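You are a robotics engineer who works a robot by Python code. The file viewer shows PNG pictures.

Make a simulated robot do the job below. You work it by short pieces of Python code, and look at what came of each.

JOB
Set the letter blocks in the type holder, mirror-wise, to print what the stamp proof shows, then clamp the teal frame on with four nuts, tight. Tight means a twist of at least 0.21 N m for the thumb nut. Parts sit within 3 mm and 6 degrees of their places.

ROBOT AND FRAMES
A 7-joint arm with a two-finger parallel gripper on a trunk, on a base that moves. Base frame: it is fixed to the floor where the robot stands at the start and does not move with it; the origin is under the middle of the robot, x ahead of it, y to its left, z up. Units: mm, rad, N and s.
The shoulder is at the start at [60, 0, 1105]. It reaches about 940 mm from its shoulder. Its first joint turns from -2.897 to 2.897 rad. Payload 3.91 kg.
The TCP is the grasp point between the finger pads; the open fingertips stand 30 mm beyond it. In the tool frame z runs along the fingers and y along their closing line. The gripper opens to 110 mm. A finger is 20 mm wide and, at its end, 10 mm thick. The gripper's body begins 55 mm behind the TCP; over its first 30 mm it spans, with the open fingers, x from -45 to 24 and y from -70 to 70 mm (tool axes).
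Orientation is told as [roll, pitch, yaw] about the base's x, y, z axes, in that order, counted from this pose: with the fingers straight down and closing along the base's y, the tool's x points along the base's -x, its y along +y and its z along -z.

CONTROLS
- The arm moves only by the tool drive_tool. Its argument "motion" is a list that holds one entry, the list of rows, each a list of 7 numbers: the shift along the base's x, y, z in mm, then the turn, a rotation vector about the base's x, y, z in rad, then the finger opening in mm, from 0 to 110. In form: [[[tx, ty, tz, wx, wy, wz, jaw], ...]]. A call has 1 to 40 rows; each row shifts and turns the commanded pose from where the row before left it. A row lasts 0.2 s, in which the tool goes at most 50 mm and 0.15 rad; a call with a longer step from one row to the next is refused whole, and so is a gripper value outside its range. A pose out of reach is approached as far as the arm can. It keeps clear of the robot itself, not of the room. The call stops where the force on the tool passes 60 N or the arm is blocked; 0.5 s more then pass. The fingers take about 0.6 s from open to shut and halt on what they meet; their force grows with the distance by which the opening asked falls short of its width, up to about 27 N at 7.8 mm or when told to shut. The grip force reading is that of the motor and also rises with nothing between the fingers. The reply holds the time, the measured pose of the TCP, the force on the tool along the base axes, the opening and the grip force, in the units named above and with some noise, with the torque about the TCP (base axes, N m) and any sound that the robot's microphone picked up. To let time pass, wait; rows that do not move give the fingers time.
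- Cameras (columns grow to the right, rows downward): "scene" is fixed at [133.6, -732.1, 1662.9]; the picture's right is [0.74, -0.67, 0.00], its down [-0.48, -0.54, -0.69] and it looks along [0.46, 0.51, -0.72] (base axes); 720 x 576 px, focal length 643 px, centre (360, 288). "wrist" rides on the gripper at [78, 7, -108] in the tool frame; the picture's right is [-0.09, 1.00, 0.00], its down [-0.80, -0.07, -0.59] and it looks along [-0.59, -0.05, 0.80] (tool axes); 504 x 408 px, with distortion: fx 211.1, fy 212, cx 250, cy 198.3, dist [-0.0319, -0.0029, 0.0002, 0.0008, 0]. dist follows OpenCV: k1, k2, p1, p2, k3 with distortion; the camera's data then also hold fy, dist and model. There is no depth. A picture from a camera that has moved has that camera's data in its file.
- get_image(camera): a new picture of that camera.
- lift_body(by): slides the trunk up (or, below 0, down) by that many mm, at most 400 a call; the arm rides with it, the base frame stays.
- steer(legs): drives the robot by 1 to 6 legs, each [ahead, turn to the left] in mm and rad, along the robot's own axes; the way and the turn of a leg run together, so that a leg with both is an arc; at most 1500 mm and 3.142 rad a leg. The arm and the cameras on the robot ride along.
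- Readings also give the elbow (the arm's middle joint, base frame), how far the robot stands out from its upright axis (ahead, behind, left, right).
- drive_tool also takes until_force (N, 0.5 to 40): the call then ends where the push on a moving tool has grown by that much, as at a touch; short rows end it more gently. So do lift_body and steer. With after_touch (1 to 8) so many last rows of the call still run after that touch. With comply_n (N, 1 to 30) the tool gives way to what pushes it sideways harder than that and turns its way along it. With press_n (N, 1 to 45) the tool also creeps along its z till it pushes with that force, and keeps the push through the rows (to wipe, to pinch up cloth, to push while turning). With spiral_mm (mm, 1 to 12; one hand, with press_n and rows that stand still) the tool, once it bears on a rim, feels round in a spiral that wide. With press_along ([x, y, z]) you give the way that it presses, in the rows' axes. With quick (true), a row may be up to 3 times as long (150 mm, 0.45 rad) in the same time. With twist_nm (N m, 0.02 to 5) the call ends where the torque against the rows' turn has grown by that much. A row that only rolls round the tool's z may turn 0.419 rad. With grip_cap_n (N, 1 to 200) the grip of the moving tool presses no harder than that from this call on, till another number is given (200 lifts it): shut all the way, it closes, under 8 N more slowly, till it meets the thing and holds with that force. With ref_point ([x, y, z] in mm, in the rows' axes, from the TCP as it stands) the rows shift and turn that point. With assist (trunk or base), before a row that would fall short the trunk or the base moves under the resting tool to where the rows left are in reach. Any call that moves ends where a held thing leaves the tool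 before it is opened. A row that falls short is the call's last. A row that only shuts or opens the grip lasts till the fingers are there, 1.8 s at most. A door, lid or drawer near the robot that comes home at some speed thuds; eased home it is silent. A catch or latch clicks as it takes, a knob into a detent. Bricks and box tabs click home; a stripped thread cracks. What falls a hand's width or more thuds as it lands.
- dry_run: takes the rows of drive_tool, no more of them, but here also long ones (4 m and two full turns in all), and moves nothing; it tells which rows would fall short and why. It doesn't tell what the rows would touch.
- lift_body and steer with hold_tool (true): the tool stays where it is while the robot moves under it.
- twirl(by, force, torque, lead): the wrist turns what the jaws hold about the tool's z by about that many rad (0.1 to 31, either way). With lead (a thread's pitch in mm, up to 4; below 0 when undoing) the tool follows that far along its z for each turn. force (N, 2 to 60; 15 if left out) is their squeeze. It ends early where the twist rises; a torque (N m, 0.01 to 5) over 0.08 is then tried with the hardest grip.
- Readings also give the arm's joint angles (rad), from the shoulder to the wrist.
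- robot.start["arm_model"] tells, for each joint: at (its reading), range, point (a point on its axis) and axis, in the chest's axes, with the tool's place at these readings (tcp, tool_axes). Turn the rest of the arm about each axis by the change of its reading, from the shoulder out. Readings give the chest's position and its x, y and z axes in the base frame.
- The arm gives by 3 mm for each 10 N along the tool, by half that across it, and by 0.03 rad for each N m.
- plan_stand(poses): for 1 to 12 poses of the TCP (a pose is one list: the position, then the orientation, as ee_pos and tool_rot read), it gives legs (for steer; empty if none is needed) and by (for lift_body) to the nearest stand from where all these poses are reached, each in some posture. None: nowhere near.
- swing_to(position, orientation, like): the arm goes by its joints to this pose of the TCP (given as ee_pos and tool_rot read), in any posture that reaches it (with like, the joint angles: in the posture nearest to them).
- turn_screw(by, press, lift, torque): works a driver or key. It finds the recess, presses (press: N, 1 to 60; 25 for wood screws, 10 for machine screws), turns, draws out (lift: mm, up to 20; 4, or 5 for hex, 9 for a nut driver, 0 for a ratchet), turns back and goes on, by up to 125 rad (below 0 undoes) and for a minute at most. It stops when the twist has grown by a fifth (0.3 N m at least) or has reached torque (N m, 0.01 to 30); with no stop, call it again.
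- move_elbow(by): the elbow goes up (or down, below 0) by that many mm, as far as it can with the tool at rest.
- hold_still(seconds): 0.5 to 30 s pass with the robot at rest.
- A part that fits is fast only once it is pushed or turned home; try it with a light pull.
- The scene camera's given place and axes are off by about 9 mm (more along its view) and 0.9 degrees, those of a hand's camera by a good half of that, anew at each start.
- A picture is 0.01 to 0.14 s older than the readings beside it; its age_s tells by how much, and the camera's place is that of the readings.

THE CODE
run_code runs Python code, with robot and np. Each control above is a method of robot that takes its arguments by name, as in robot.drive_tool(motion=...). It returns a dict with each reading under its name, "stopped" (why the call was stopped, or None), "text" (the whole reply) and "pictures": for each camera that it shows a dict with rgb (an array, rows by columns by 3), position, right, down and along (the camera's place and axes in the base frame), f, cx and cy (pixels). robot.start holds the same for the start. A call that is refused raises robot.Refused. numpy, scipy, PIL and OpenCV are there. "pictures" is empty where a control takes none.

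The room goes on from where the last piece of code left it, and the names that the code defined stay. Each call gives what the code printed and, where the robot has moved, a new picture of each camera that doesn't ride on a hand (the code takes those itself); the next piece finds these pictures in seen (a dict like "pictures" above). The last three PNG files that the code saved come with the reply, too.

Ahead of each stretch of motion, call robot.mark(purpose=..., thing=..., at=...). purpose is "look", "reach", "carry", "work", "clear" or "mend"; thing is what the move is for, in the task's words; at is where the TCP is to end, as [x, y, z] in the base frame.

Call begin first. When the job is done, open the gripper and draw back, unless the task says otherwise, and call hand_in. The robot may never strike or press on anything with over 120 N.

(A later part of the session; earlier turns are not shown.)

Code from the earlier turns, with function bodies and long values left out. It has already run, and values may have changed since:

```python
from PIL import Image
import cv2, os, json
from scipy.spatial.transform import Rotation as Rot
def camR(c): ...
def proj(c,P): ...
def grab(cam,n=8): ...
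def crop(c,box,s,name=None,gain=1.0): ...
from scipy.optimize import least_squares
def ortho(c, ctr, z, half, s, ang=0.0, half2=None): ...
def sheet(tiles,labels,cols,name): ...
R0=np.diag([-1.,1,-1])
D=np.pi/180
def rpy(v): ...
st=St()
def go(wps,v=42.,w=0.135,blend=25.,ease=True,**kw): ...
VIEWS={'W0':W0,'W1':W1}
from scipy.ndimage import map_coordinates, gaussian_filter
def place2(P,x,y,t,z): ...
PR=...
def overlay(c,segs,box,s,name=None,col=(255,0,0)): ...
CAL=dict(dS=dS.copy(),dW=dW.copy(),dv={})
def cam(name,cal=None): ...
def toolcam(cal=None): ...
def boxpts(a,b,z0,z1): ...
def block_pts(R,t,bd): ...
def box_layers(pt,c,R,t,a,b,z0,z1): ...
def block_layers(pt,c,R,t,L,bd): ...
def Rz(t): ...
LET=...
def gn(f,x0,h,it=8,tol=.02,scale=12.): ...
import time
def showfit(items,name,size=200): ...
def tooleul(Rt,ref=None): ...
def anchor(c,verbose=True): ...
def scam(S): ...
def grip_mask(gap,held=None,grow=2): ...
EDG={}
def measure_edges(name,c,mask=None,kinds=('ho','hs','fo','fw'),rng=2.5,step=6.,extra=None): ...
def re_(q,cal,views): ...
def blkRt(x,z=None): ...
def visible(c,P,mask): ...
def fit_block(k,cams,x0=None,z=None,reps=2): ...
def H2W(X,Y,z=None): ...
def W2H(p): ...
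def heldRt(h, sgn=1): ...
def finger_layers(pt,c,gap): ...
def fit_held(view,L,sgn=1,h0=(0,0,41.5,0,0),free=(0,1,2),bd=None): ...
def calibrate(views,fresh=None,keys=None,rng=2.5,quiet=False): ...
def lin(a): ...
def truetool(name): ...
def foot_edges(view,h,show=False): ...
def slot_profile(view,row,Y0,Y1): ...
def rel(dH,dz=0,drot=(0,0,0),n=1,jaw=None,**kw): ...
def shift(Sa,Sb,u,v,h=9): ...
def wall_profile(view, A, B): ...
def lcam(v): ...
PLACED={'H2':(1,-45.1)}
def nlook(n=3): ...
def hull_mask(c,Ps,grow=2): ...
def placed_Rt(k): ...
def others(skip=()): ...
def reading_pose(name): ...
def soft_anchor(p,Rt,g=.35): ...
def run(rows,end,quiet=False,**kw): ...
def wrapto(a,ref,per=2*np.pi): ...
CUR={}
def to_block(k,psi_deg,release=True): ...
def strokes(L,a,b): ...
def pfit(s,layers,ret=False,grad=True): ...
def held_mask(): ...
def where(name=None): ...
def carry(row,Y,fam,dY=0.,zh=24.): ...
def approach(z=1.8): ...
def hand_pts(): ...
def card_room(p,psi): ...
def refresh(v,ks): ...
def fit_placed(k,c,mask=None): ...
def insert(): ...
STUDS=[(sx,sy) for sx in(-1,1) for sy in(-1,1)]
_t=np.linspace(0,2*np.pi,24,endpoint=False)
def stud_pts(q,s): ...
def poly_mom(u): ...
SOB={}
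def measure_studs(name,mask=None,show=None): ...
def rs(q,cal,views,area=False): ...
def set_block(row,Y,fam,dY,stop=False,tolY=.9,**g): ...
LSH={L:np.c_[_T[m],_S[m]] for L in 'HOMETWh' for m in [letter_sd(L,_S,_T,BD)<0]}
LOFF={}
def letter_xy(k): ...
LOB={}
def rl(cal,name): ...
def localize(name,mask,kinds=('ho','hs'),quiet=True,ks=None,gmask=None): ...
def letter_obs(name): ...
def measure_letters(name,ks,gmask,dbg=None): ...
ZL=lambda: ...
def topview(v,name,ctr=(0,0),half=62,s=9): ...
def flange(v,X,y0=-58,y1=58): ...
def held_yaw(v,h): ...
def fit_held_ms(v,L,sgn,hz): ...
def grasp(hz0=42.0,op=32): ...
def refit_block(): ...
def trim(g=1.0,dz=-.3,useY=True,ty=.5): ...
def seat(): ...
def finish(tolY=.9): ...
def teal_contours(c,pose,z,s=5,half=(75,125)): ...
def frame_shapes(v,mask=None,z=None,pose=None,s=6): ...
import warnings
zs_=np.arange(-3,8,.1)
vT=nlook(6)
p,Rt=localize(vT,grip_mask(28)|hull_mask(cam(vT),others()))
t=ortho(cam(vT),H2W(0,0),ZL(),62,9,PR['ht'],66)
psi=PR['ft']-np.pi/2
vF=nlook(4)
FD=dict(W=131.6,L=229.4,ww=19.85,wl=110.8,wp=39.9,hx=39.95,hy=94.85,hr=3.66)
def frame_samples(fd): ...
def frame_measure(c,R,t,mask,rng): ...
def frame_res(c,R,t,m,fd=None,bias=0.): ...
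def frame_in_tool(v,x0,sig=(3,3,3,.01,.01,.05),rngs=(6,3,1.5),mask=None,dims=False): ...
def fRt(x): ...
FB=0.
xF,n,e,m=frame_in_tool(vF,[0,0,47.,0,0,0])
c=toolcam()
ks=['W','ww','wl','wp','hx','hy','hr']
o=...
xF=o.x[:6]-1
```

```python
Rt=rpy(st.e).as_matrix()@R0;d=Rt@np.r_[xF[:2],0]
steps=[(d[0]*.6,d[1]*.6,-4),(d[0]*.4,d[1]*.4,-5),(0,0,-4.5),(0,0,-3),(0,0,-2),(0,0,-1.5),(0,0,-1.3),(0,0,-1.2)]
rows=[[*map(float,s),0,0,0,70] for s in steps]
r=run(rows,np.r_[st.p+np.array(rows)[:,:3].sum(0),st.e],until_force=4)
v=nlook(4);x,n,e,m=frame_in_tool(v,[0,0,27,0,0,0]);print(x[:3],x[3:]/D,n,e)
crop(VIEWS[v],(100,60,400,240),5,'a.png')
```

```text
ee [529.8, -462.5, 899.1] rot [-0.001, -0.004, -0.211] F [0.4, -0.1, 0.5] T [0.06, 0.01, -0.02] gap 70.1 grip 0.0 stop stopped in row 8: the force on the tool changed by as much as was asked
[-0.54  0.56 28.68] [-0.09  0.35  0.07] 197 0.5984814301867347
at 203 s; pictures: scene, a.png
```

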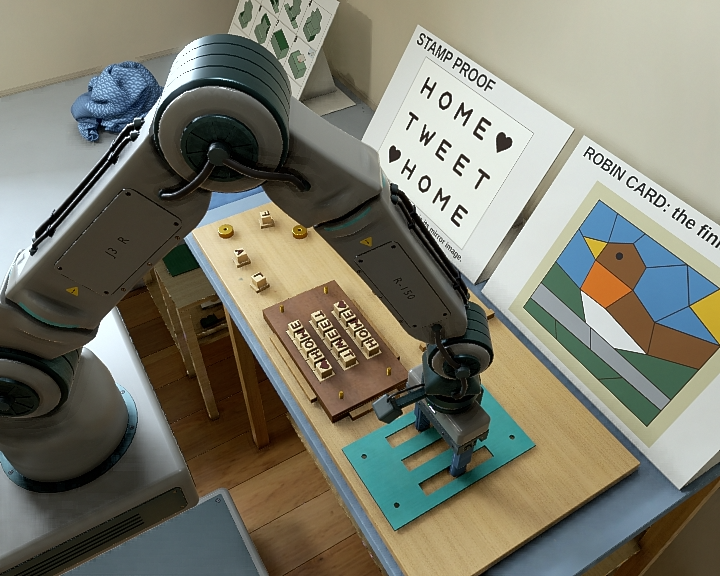

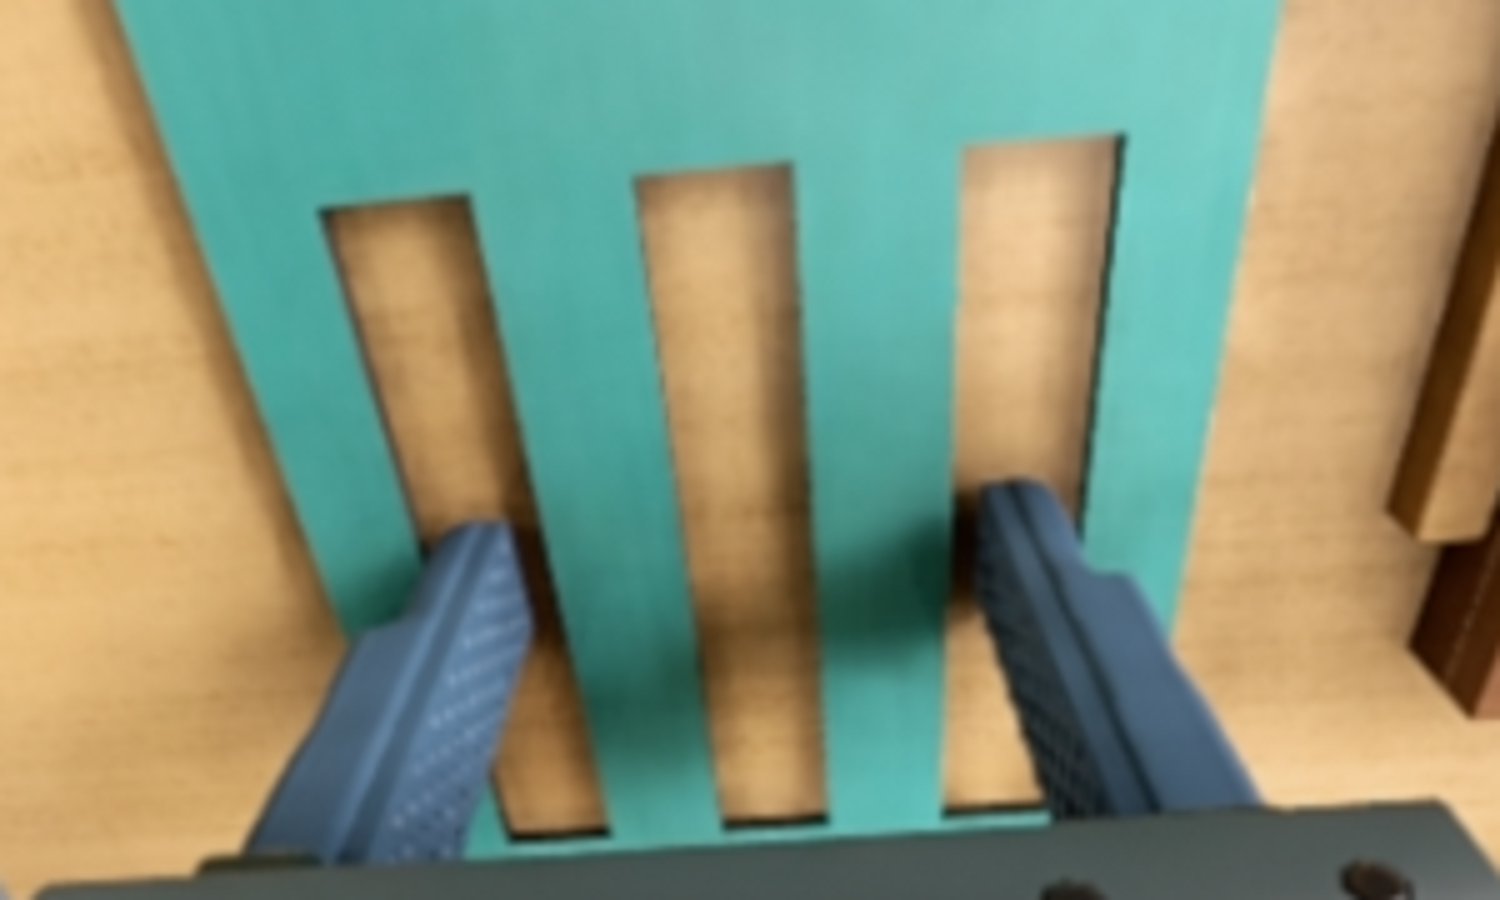

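```python
r=run([[0,0,-1.1,0,0,0,70],[0,0,-.9,0,0,0,70]],np.r_[st.p+[0,0,-2],st.e])
v=nlook(4);x,n,e,m=frame_in_tool(v,[0,0,27,0,0,0]);print(x[:3],x[3:]/D,n,e)
```

```text
ee [529.0, -463.6, 898.0] rot [0.001, -0.006, -0.211] F [0.3, -0.5, 6.6] T [0.16, 0.0, -0.03] gap 70.2 grip 0.0 stop None
[-0.85  1.12 28.63] [-0.02  0.39  0.04] 198 0.5924109775499303
at 203 s; pictures: scene
```

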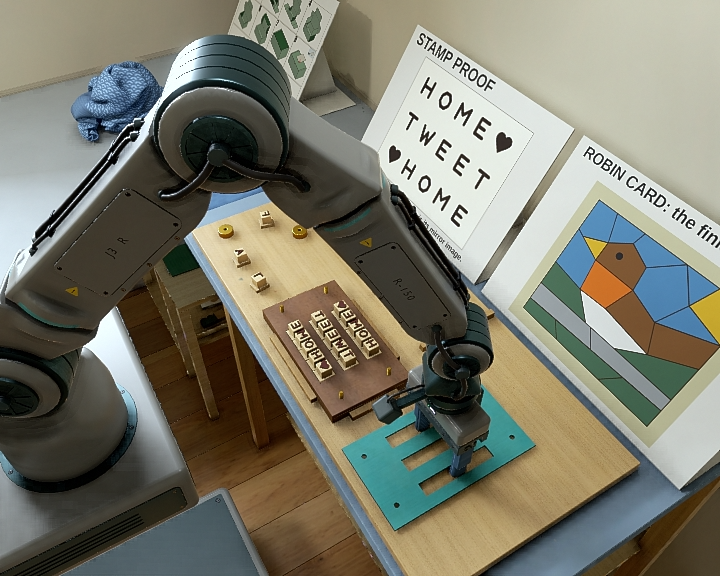

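```python
r=run([[0,0,1.4,0,0,0,67],[0,0,0,0,0,0,48]],np.r_[st.p+[0,0,1.4],st.e])
v=nlook(4);xG,n,e,m=frame_in_tool(v,[-.8,0,28.6,0,0,0]);print(xG[:3],xG[3:]/D,n,e)
crop(VIEWS[v],(100,60,400,240),5,'a.png')
```

```text
ee [528.9, -463.5, 898.2] rot [-0.001, -0.006, -0.211] F [0.1, -1.2, 3.6] T [0.25, 0.07, -0.04] gap 59.3 grip 27.5 stop None
[-1.13 -0.2  28.78] [-0.03  0.35  0.02] 188 0.49946660065732007
at 204 s; pictures: scene, a.png
```

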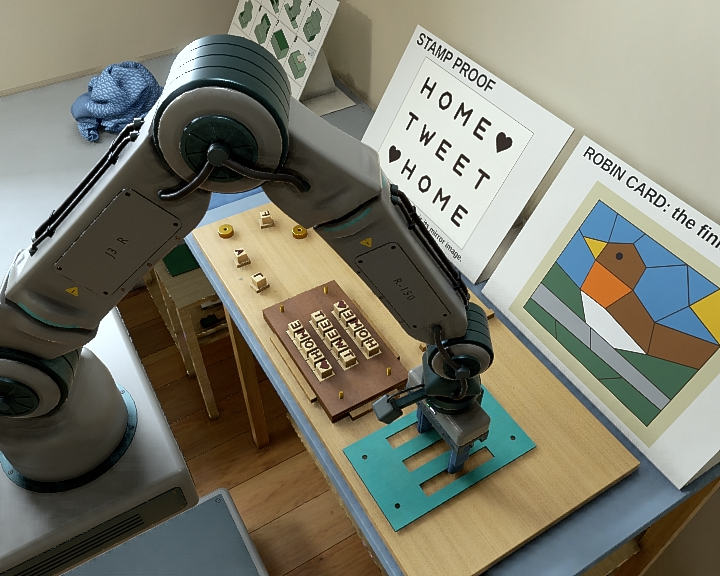

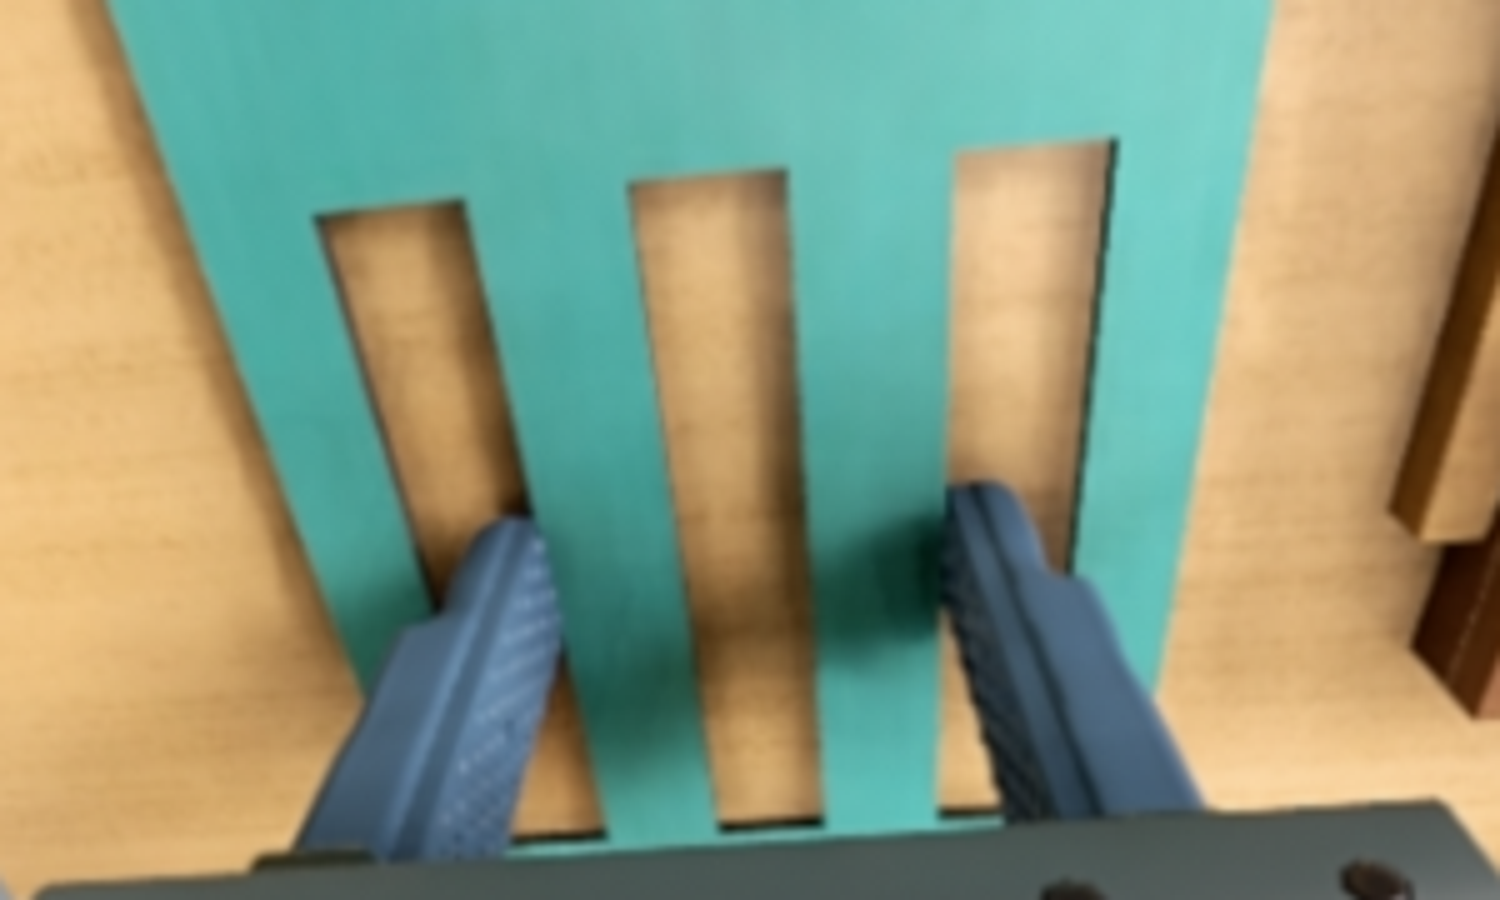

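```python
robot.mark(purpose="carry",thing="teal frame",at=H2W(0,0,936).round(1).tolist())
r=run([[0,0,z,0,0,0,48] for z in(1.5,2.5,3.5,3.,1.5)],np.r_[st.p+[0,0,12],st.e])
v=nlook(4);x,n,e,m=frame_in_tool(v,xG);print(x[:3],x[3:]/D,n,e)
crop(VIEWS[v],(0,0,504,260),3,'a.png')
```

```text
ee [527.9, -463.1, 909.8] rot [0.001, -0.004, -0.211] F [-0.7, -0.3, -0.3] T [0.01, 0.02, -0.01] gap 59.3 grip 27.1 stop None
[-1.2  -0.16 28.67] [0.01 0.36 0.02] 189 0.763499301659469
at 205 s; pictures: scene, a.png
```

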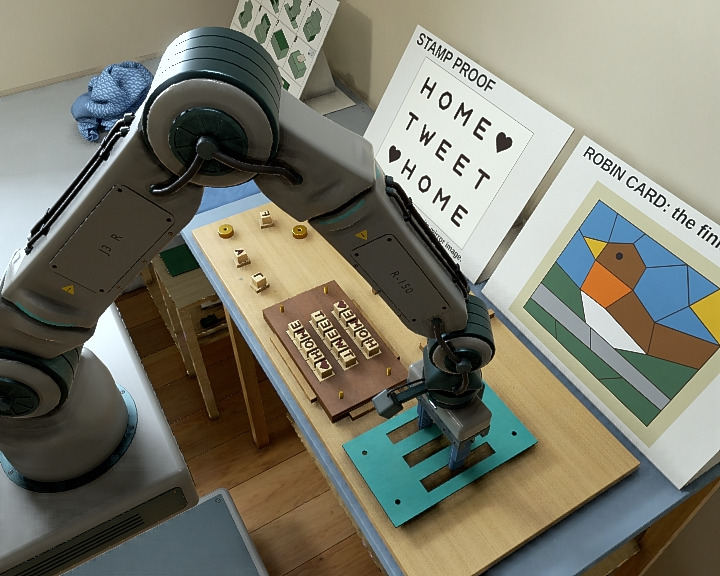

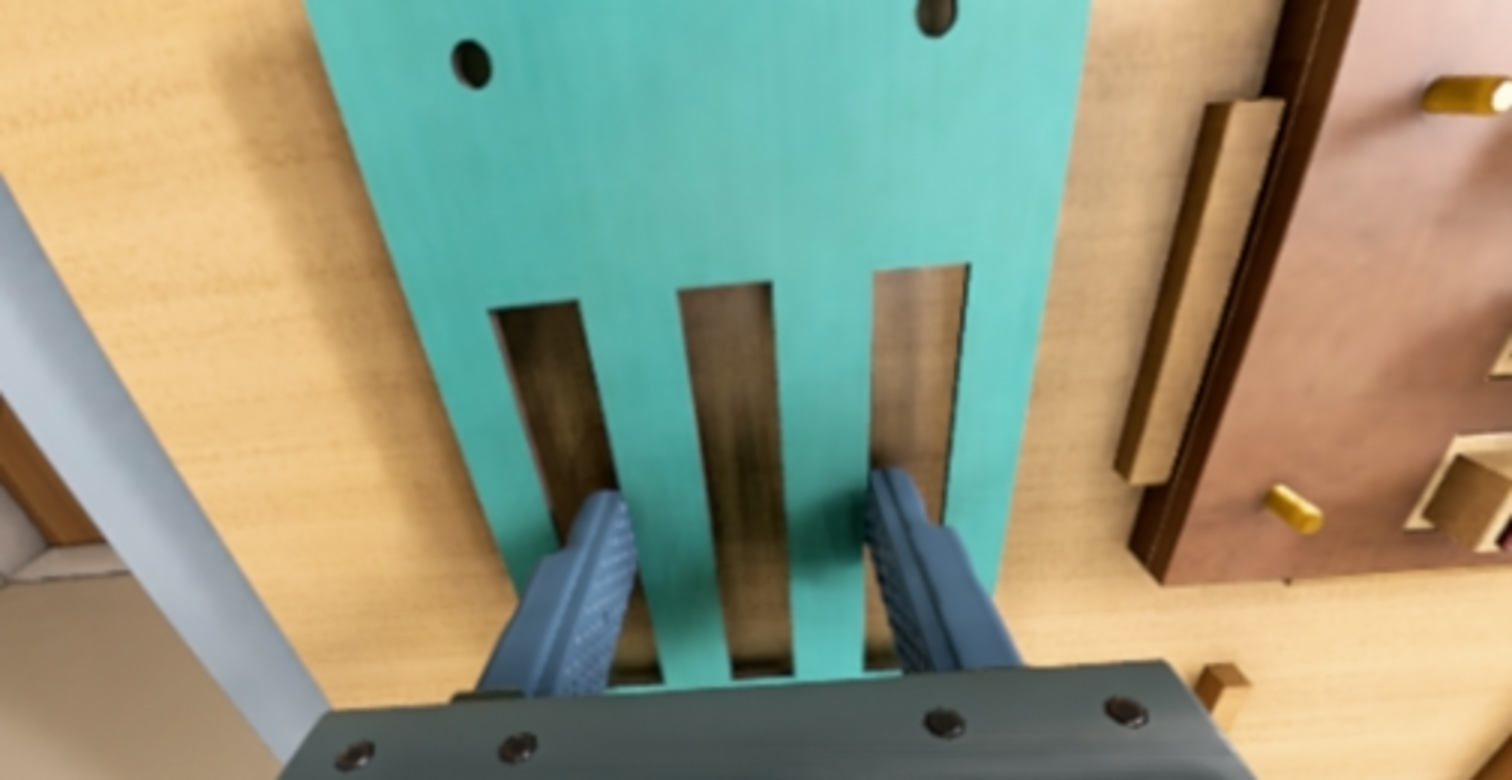

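```python
R1k=['H2','O2','Mfar','E4','h2'];R0k=['T1','MW','E3','E2','T2'];Rmk=['h1','H1','O1','Mr','E1']
VK={'W84':R1k+['E2','T2'],'W86':R1k+['E2','T2'],'W88':R1k,'W90':R1k+['E2','T2'],'W92':R1k+['E2','T2'],'W95':R1k+['E2','T2'],'W79':R1k,'W81':R1k,
    'W98':R1k+R0k,'W100':R1k+R0k,'W102':R1k+R0k,'W105':R1k+R0k+['Mr','E1'],'W106':R1k+R0k+['Mr','E1'],'W108':R1k+R0k+['h1','H1','Mr','E1'],vT:R1k+R0k+Rmk}
for v,ks in VK.items():
    measure_letters(v,ks,grip_mask(VIEWS[v]['r']['finger_gap'],grow=1));measure_studs(v,VIEWS[v]['mask'])
extra=['W2','W3','W6','W21','W35','W40']
for v in extra: LOB[v]=[];measure_studs(v,VIEWS[v].get('mask',grip_mask(VIEWS[v]['r']['finger_gap'])))
allv=list(VK)+extra;LK=[k for k in PLACED if any(k==o_[0] for v in VK for o_ in LOB[v])]
keys=['hW','hL','sw','sl','ux','uy','uh','eW'];zl0=ZL()
dv0={v:CAL['dv'][v].copy() for v in allv};L0={k:letter_xy(k).copy() for k in LK}
def unpack(y):
    x=y-1;q={**PR,**dict(zip(keys,x[:len(keys)]))};i=len(keys);zl=x[i];Lx=dict(zip(LK,x[i+1:i+1+2*len(LK)].reshape(-1,2)));i+=1+2*len(LK)
    cal=dict(CAL);cal['dv']={**CAL['dv'],**dict(zip(allv,x[i:].reshape(-1,6)))};return q,zl,Lx,cal
def fBA(y):
    q,zl,Lx,cal=unpack(y);out=[re_(q,cal,allv),rs(q,cal,allv)*.8]
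    for v in allv:
        c=cam(v,cal);out.append((cal['dv'][v]-np.r_[dv0[v][:3],0,0,0])/np.r_[[1.]*3,[.002]*3])
        if LOB[v]:
            P=np.array([H2W(*Lx[k],zl) for k,_,_ in LOB[v]]);r=((proj(c,P)-np.array([cc+dd for _,cc,dd in LOB[v]]))/.3).ravel();out.append(np.sign(r)*np.sqrt(4*np.log1p(r*r/4)))
    return np.concatenate(out)
y0=np.r_[[PR[k] for k in keys],zl0,np.concatenate([L0[k] for k in LK]),np.concatenate([dv0[v] for v in allv])]+1
t0=time.time();o=least_squares(fBA,y0,diff_step=1e-6,x_scale='jac',max_nfev=12);q,zl,Lx,cal=unpack(o.x)
print(time.time()-t0,np.sqrt(np.mean(o.fun**2)),{k:(round(float(PR[k]),2),round(float(q[k]),2)) for k in keys},zl-PR['hz'],zl0-PR['hz'])
print({k:(Lx[k]-L0[k]).round(2).tolist() for k in LK})
print({v:(rs(q,cal,[v])*.25).round(2).tolist() for v in allv if SOB[v]})
```

```text
16.359273433685303 0.4264038102464771 {'hW': (131.5, 131.73), 'hL': (229.2, 229.35), 'sw': (26.45, 26.52), 'sl': (110.9, 111.11), 'ux': (39.88, 39.88), 'uy': (94.82, 94.69), 'uh': (13.32, 13.17), 'eW': (0.38, 0.41)} 18.493747831055884 18.497999999999934
{'H2': [0.14, -0.11], 'O2': [0.14, -0.15], 'T1': [0.05, -0.33], 'MW': [-0.24, -0.33], 'h1': [-0.22, -0.37], 'h2': [-0.0, 0.24], 'E4': [0.04, 0.1], 'T2': [0.08, 0.27], 'E2': [0.03, 0.53], 'Mfar': [0.28, -0.31], 'H1': [0.2, -0.4], 'E1': [0.31, 0.27], 'E3': [-0.06, -0.27], 'Mr': [0.72, -0.17], 'O1': [0.21, 0.3]}
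{'W84': [-0.0, 0.18, -0.19, 0.02], 'W86': [0.05, -0.31, -0.19, -0.26], 'W88': [-0.03, 0.22], 'W90': [-0.81, -0.15], 'W92': [-0.91, -0.14], 'W95': [-0.89, -0.13], 'W79': [-0.28, -0.15, 0.17, -0.29], 'W81': [-0.65, 0.49, 0.34, -0.12], 'W105': [-0.29, 0.04, 0.21, -0.05], 'W106': [-0.09, -0.12], 'W108': [0.04, -0.04], 'W109': [-0.27, 0.11, 0.12, -0.05], 'W2': [0.03, -0.06, 0.39, 0.07, -0.58, 0.17], 'W3': [0.18, -0.17, 0.34, -0.16], 'W35': [-0.09, 0.35, 0.38, 0.31]}
at 205 s; pictures: none, as the robot has not moved
```

```python
PR.update(q);CAL['dv'].update(cal['dv']);LOFF.update({k:Lx[k].copy() for k in LK})
yaw=PR['ht']+np.pi/2;Rt=Rz(yaw)@R0
tgt=H2W(0,0,944)-Rt@np.r_[x[:2],0]
e1=[0,0,yaw]
r=go([((*st.p[:2],966),st.e,48),((*tgt[:2],968),e1,48),(tgt,e1,48)],v=28,w=.1,blend=26)
vH=nlook(4);xH,n,e,m=frame_in_tool(vH,x);print(xH[:3],xH[3:]/D,n,e)
crop(VIEWS[vH],(60,0,440,240),4,'a.png')
```

```text
ee [537.0, -237.6, 944.3] rot [-0.001, 0.001, 1.353] F [0.0, -0.3, -0.5] T [0.01, -0.03, -0.02] gap 59.3 grip 26.8 stop None
[-1.2  -0.15 29.03] [-0.09  0.49  0.02] 189 0.7246594505383992
at 210 s; pictures: scene, a.png
```

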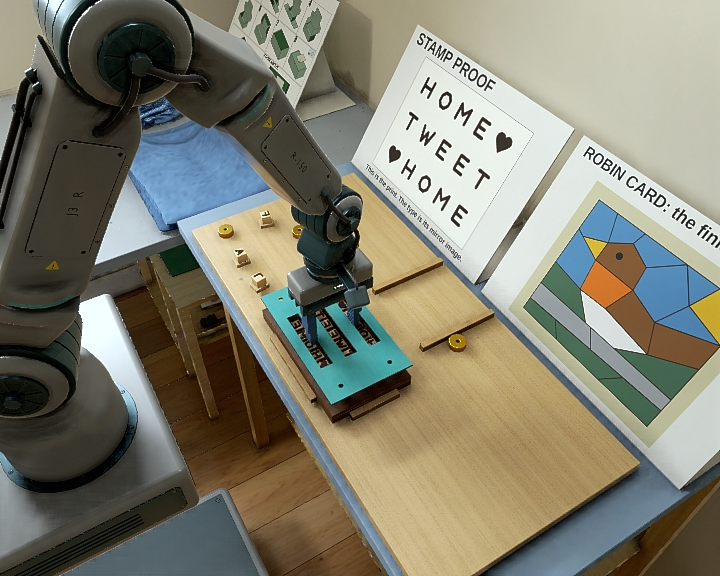

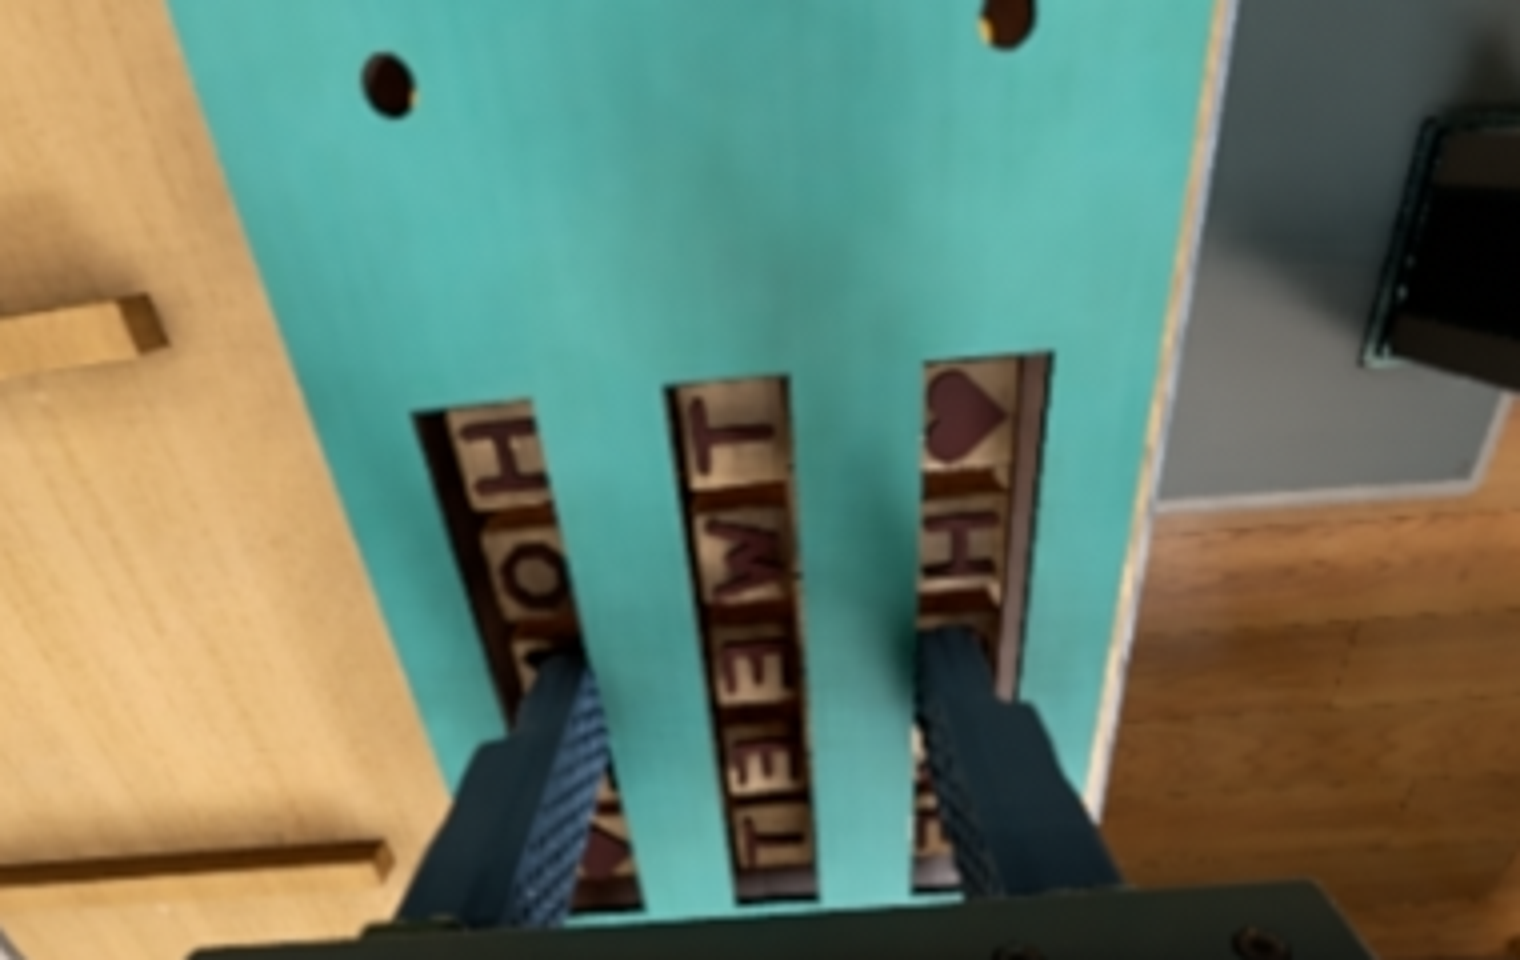

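```python
def measure_letters_masked(name,ks,bad,dbg=None):
    c=cam(name);img=np.asarray(c['rgb'],np.float32);out=[]
    for k in ks:
        xy=letter_xy(k);sh=LSH[LET[k]]-LSH[LET[k]].mean(0)+xy
        u=proj(c,place2(sh,PR['hx'],PR['hy'],PR['ht'],ZL()));c0=u.mean(0);J0=proj(c,H2W(*xy,ZL()))[0]
        lo=np.floor(u.min(0)-7).astype(int);hi=np.ceil(u.max(0)+8).astype(int)
        if lo.min()<0 or hi[1]>400: continue
        p_=cv2.resize(img[lo[1]:hi[1],lo[0]:hi[0]],None,fx=3,fy=3,interpolation=cv2.INTER_CUBIC)+6
        w=1-cv2.resize(bad[lo[1]:hi[1],lo[0]:hi[0]].astype(np.float32),None,fx=3,fy=3,interpolation=cv2.INTER_NEAREST)
        sc_=np.clip((p_[...,0]+p_[...,2])/p_[...,1]-2.0,0,.5)/.5
        T=np.zeros(sc_.shape,np.float32);uu=np.round((u-lo+.5)*3-.5).astype(int);T[uu[:,1],uu[:,0]]=1
        T=cv2.morphologyEx(T,cv2.MORPH_CLOSE,np.ones((3,3)));reg=np.zeros_like(T);cv2.fillConvexPoly(reg,cv2.convexHull(uu.astype(np.int32)),1);reg=cv2.dilate(reg,np.ones((7,7)));T=cv2.GaussianBlur(T,(0,0),1.5)
        R_=np.zeros((25,25));cov=np.zeros((25,25))
        for iy in range(25):
            for ix in range(25):
                Tt=np.roll(T,(iy-12,ix-12),(0,1));W_w=np.roll(reg,(iy-12,ix-12),(0,1))*w;s_=W_w.sum();cov[iy,ix]=s_/reg.sum()
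                if cov[iy,ix]<.5: continue
                a_=Tt-(Tt*W_w).sum()/s_;b_=sc_-(sc_*W_w).sum()/s_;R_[iy,ix]=(a_*b_*W_w).sum()/np.sqrt((a_*a_*W_w).sum()*(b_*b_*W_w).sum()+1e-9)
        iy,ix=np.unravel_index(np.argmax(R_),R_.shape)
        if dbg is not None: dbg.append((cv2.resize(np.dstack([sc_*255*w,sc_*255*w,sc_*255*w+120*(1-w)]).astype(np.float32),(160,160)),'%s %.2f %.2f'%(k,R_.max(),cov[iy,ix])))
        if R_.max()<.6 or min(ix,iy)==0 or max(ix,iy)==24 or cov[iy,ix]<.62: continue
        sub=lambda a,b,c_:.5*(a-c_)/(a-2*b+c_)
        out.append((k,c0+np.array([ix-12+sub(*R_[iy,ix-1:ix+2]),iy-12+sub(*R_[iy-1:iy+2,ix])])/3,J0-c0))
    LOB[name]=out
def frame_where(v,xprev,dbg=None):
    xf,n,e,m=frame_in_tool(v,xprev,sig=(1,1,.5,.004,.004,.02),rngs=(3,1.5))
    V=VIEWS[v];reading_pose(v);m0=CAL['dv'][v].copy();img=V['rgb']
    bad=cv2.dilate((img[...,1]>img[...,0]*1.05).astype(np.uint8),np.ones((3,3)))>0;bad|=grip_mask(V['r']['finger_gap'],grow=1)
    for it in range(2):
        measure_letters_masked(v,list(PLACED),bad,dbg if it else None)
        def f(y):
            cal=dict(CAL);cal['dv']={**CAL['dv'],v:y-1};return np.r_[rl(cal,v)*2.2,(y-1-m0)/np.r_[[1.]*3,[.0018]*3]]
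        o=least_squares(f,CAL['dv'][v]+1,diff_step=1e-6,x_scale=[1,1,1,.005,.005,.005]);CAL['dv'][v]=o.x-1
    p,Rt=truetool(v);R,t=fRt(xf);holes=np.array([W2H(p+Rt@(R@[sx*FD['hx'],sy*FD['hy'],0]+t)) for sx,sy in STUDS])
    sg=np.sign(holes[:,:2]);off=holes[:,:2]-sg*[FD['hx'],FD['hy']];ctr=holes.mean(0)
    ang=np.sum(sg[:,0]*FD['hx']*(off-ctr[:2])[:,1]-sg[:,1]*FD['hy']*(off-ctr[:2])[:,0])/4/(FD['hx']**2+FD['hy']**2)
    print(v,'in hand',xf[:3],xf[3:]/D,'| letters',len(LOB[v]),'res',np.abs(rl(CAL,v)*.7).mean().round(2),'| frame top centre',ctr,'turn',round(ang/D,2),'hole z',holes[:,2],'tool',tooleul(Rt,st.e[2])/D)
    return dict(x=xf,ctr=ctr,ang=ang,holes=holes,p=p,Rt=Rt)
dbg=[];FW=frame_where(vH,x,dbg);sheet([d_[0] for d_ in dbg],[d_[1] for d_ in dbg],8,'a.png')
print({k:(o_-letter_xy(k)).round(2).tolist() for k,o_ in letter_obs(vH).items()})
```

```text
W115 in hand [-1.2  -0.15 29.01] [-0.08  0.46  0.02] | letters 9 res 0.23 | frame top centre [-0.14 -0.31 30.26] turn -0.28 hole z [29.2  31.18 29.34 31.32] tool [ 0.02  0.13 77.49]
{'H2': [0.19, 0.02], 'O2': [0.02, 0.33], 'T1': [0.24, -0.01], 'MW': [-0.5, 0.03], 'h1': [-0.1, 0.15], 'T2': [0.21, -0.02], 'E2': [-0.24, -0.75], 'H1': [0.13, 0.15], 'E3': [-0.1, -0.28]}
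at 210 s; pictures: a.png
```

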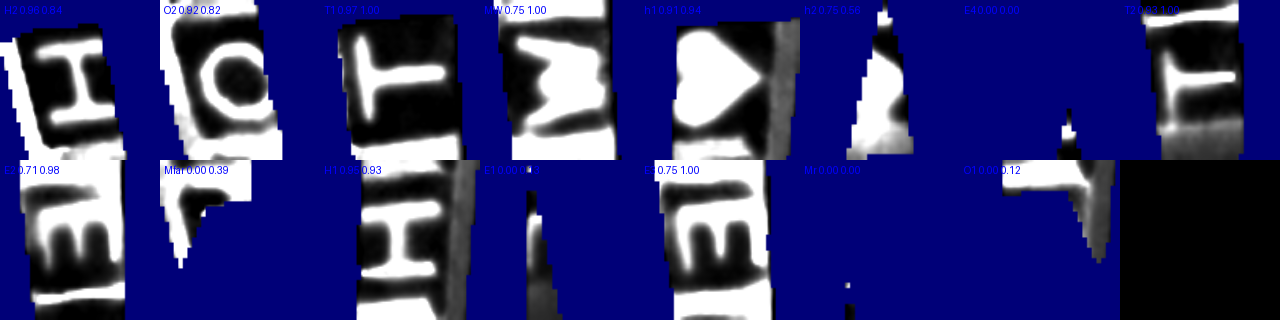

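```python
def frame_move(dH,dz,rot,n=2,**kw):
    M=Rz(PR['ht']);d=M@np.r_[dH,dz];w=M@np.array(rot)
    rows=[[*map(float,d/n),*map(float,w/n),48] for i in range(n)]
    return run(rows,np.r_[st.p+d,st.e+w],**kw)
r=frame_move((0.14,0.59),-5.0,(-.55*D,0,.28*D),n=3)
v=nlook(4);FW=frame_where(v,FW['x'])
crop(VIEWS[v],(60,0,440,240),4,'a.png')
```

```text
ee [537.2, -236.7, 939.3] rot [0.0, 0.002, 1.362] F [0.0, 0.5, -1.2] T [0.02, 0.01, 0.01] gap 59.3 grip 27.2 stop None
W116 in hand [-1.21 -0.14 29.06] [-0.05  0.49  0.01] | letters 9 res 0.17 | frame top centre [ 0.1  -0.31 24.5 ] turn 0.28 hole z [23.56 25.4  23.6  25.44] tool [-0.02  0.07 78.04]
at 211 s; pictures: scene, a.png
```

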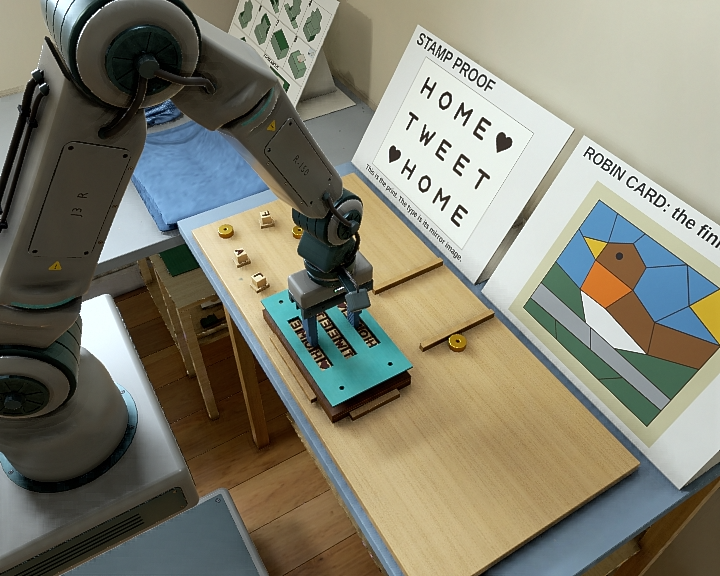

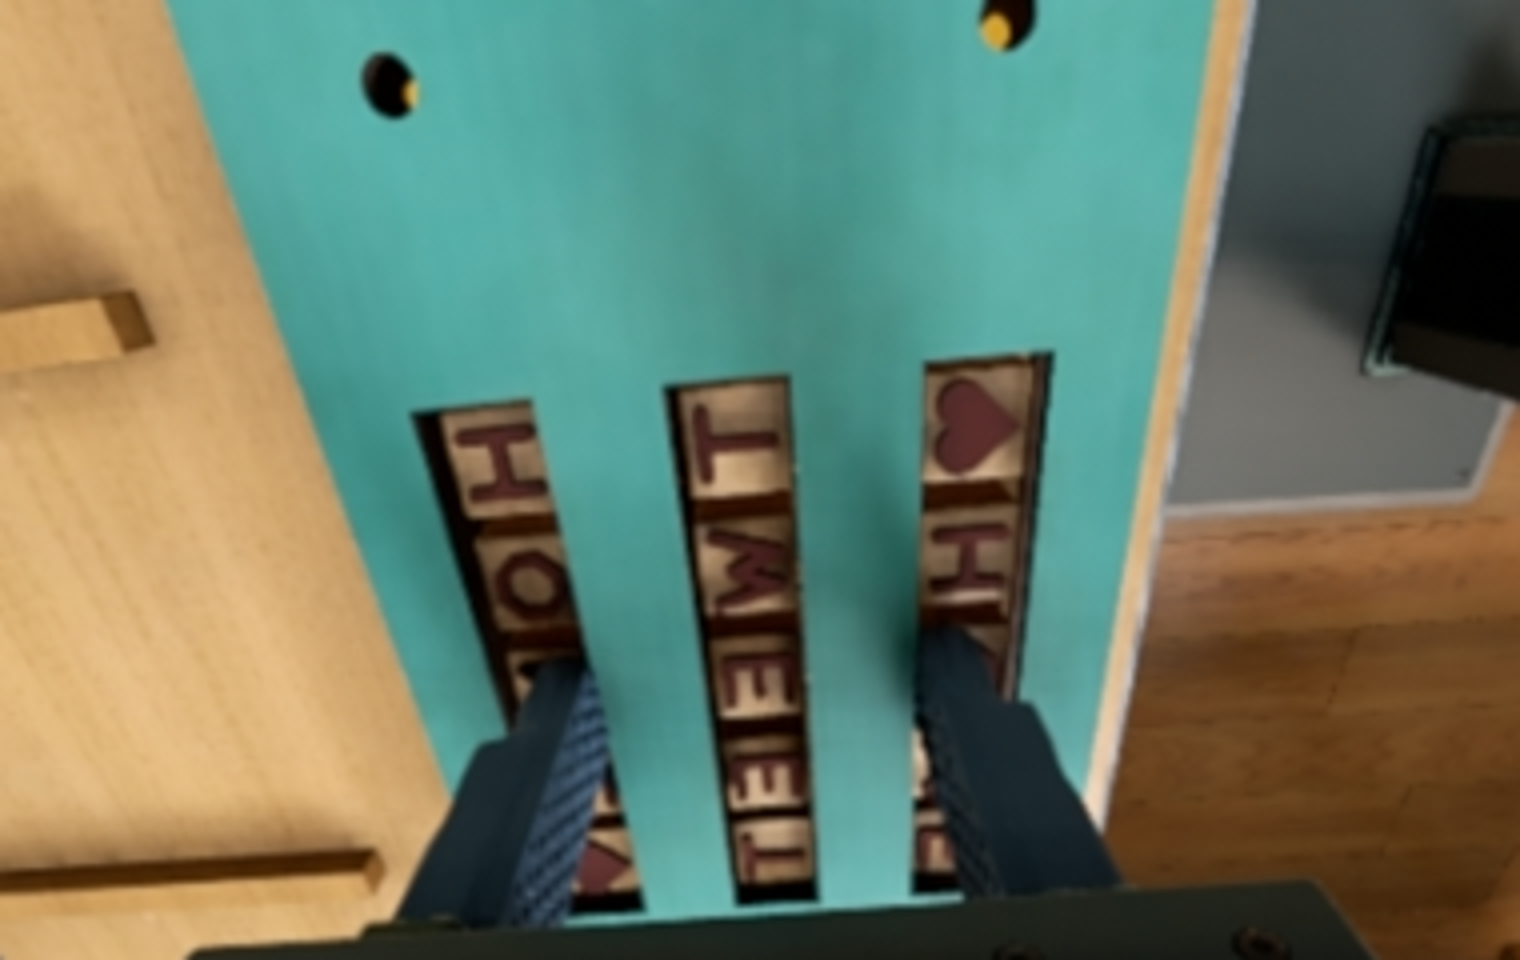

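```python
def stud_overlay(v,name):
    c=cam(v);T=[]
    for s in[(1,-1),(-1,-1)]:
        ctr=H2W(s[0]*PR['ux'],s[1]*PR['uy'],PR['hz']+PR['uh']+.4);u=proj(c,ctr)[0];box=(int(u[0])-16,max(0,int(u[1])-16),int(u[0])+16,max(0,int(u[1])-16)+32)
        P=ctr+2.3*np.c_[np.cos(_t),np.sin(_t),0*_t];T.append(np.asarray(overlay(c,[(P[i-1],P[i]) for i in range(24)],box,14),np.float32))
    sheet(T,['']*2,2,name)
stud_overlay(v,'b.png')
r=frame_move((-0.05,0.3),-1.6,(0,0,-.22*D),n=2,until_force=3)
v=nlook(4);FW=frame_where(v,FW['x']);stud_overlay(v,'a.png')
```

```text
ee [536.5, -238.4, 936.3] rot [0.0, 0.002, 1.362] F [0.5, 0.0, -0.1] T [0.0, -0.01, 0.01] gap 59.3 grip 27.4 stop None
W117 in hand [-1.2  -0.16 29.08] [-0.08  0.51  0.02] | letters 10 res 0.2 | frame top centre [-0.43 -1.11 22.98] turn 0.22 hole z [22.01 23.84 22.12 23.94] tool [-0.    0.04 77.99]
at 212 s; pictures: scene, b.png, a.png
```

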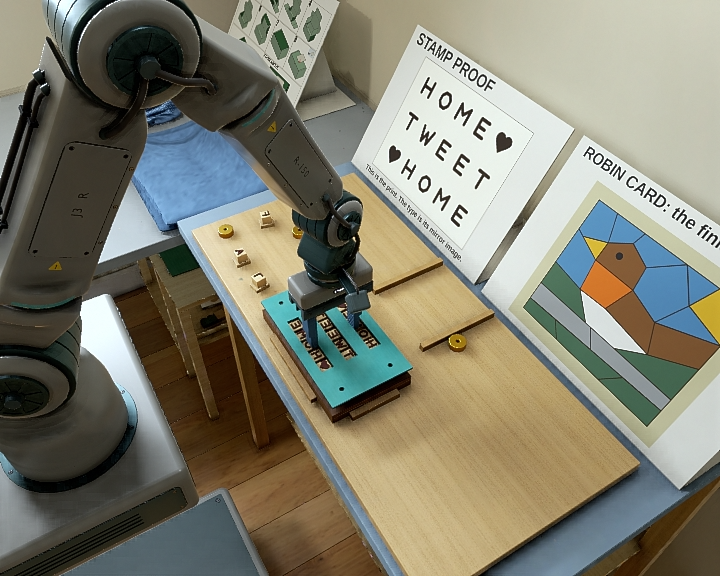

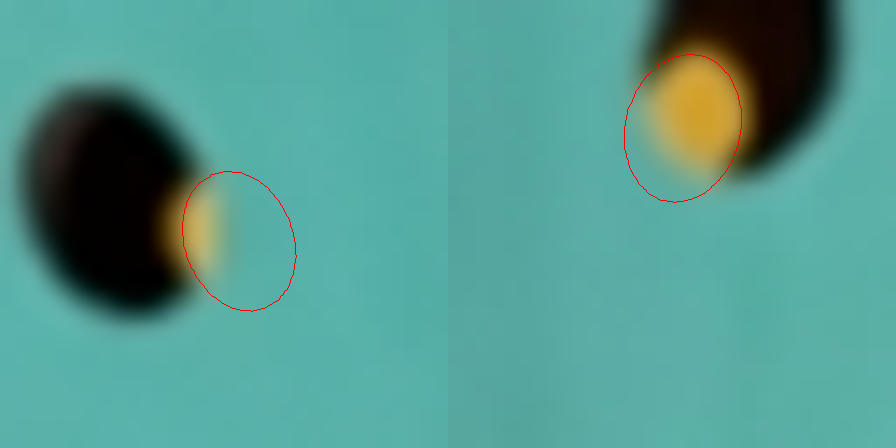

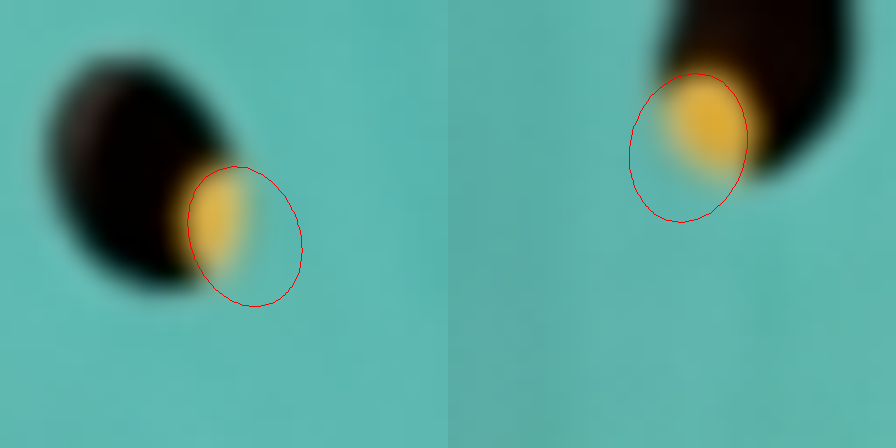

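```python
def worst(FW):
    h=FW['holes'][:,:2];return np.linalg.norm(h-np.sign(h)*[PR['ux'],PR['uy']],axis=1).round(2)
r=frame_move((0.3,0.9),-0.3,(0,0,-.15*D),n=2,until_force=3)
v=nlook(4);FW=frame_where(v,FW['x']);print(worst(FW))
```

```text
ee [538.6, -237.0, 938.2] rot [0.004, 0.008, 1.351] F [0.6, 0.8, -0.9] T [0.02, 0.0, 0.0] gap 59.3 grip 27.2 stop None
W118 in hand [-1.2  -0.14 29.06] [-0.04  0.49  0.02] | letters 10 res 0.18 | frame top centre [ 0.72  0.56 23.15] turn -0.3 hole z [21.36 24.69 21.6  24.93] tool [ 0.13  0.52 77.47]
[1.38 0.32 1.49 0.61]
at 212 s; pictures: scene
```

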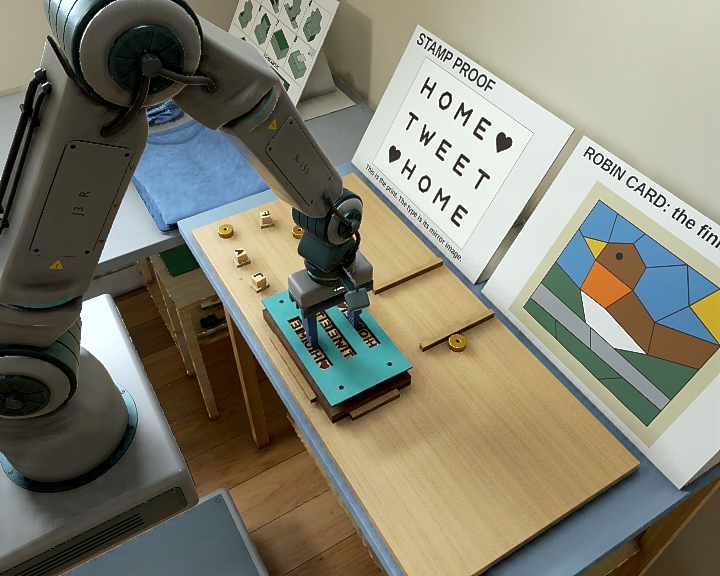

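```python
r=frame_move((-0.55,-0.9),-0.2,(1.0*D,0,.17*D),n=3)
v=nlook(4);FW=frame_where(v,FW['x']);print(worst(FW))
```

```text
ee [536.1, -238.1, 936.5] rot [0.0, -0.011, 1.357] F [0.1, -0.5, 0.4] T [-0.07, -0.02, 0.0] gap 59.3 grip 27.1 stop None
W119 in hand [-1.2  -0.14 29.08] [-0.04  0.52  0.02] | letters 9 res 0.18 | frame top centre [-0.37  0.09 22.98] turn 0.04 hole z [23.11 22.75 23.21 22.85] tool [ 0.03 -0.63 77.8 ]
[0.47 0.26 0.55 0.39]
at 214 s; pictures: scene
```

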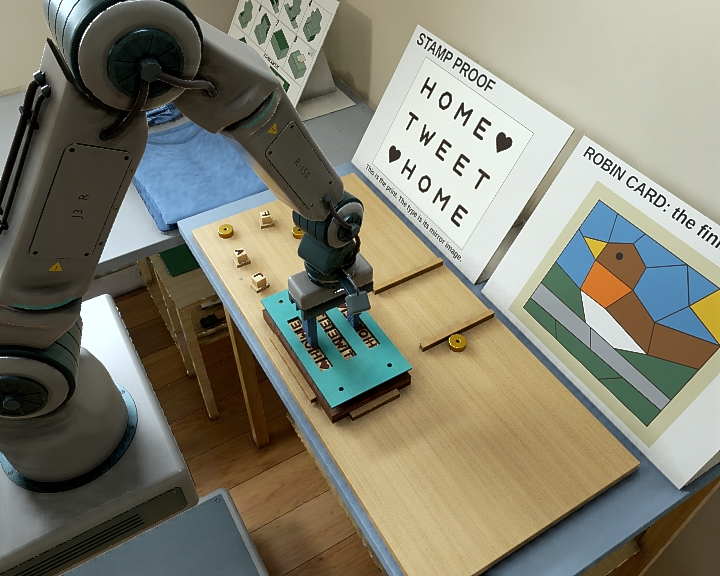

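```python
robot.mark(purpose="clear",thing="teal frame",at=np.round(st.r['ee_pos'],1).tolist())
r=run([[0,0,0,0,0,0,67],[0,0,0,0,0,0,67]],np.r_[st.p,st.e]);print(r['text'])
v=nlook(4);crop(VIEWS[v],(60,0,440,240),4,'a.png')
S4,_=grab('scene',6);crop(S4,(250,275,430,430),7,'b.png')
```

```text
ee [536.1, -238.1, 936.5] rot [0.0, -0.011, 1.357] F [-0.8, 0.2, 0.3] T [0.0, 0.0, 0.01] gap 67.4 grip 0.0 stop None
clock: 214.3
ee_pos: [536.1, -238.1, 936.5]
tool_rot: [0.0, -0.011, 1.357]
contact_force: [-0.8, 0.2, 0.3]
mean force: [-0.22, 0.09, 0.39]
ft_torque: [0.0, 0.0, 0.01]
finger_gap: 67.4
grip_force: 0.0
joint angles: [0.321, 0.433, 0.358, 2.271, -0.302, 0.48, -1.304]
elbow: [341.1, -237.8, 1433.0]
joints allow a turn about the tool's z of: [5.585, -2.443]
trunk travel left (down, up): [-550.0, 60.0]
robot x, y, heading: [114.0, -137.0, -0.22]
stands out: [492.0, 250.0, 258.0, 258.0]
chest position: [111.6, -138.8, 1105.6]
chest axes: [[0.9757, -0.2193, 0.0], [0.2193, 0.9757, -0.0001], [0.0001, 0.0001, 1.0]]
at 214 s; pictures: scene, a.png, b.png
```

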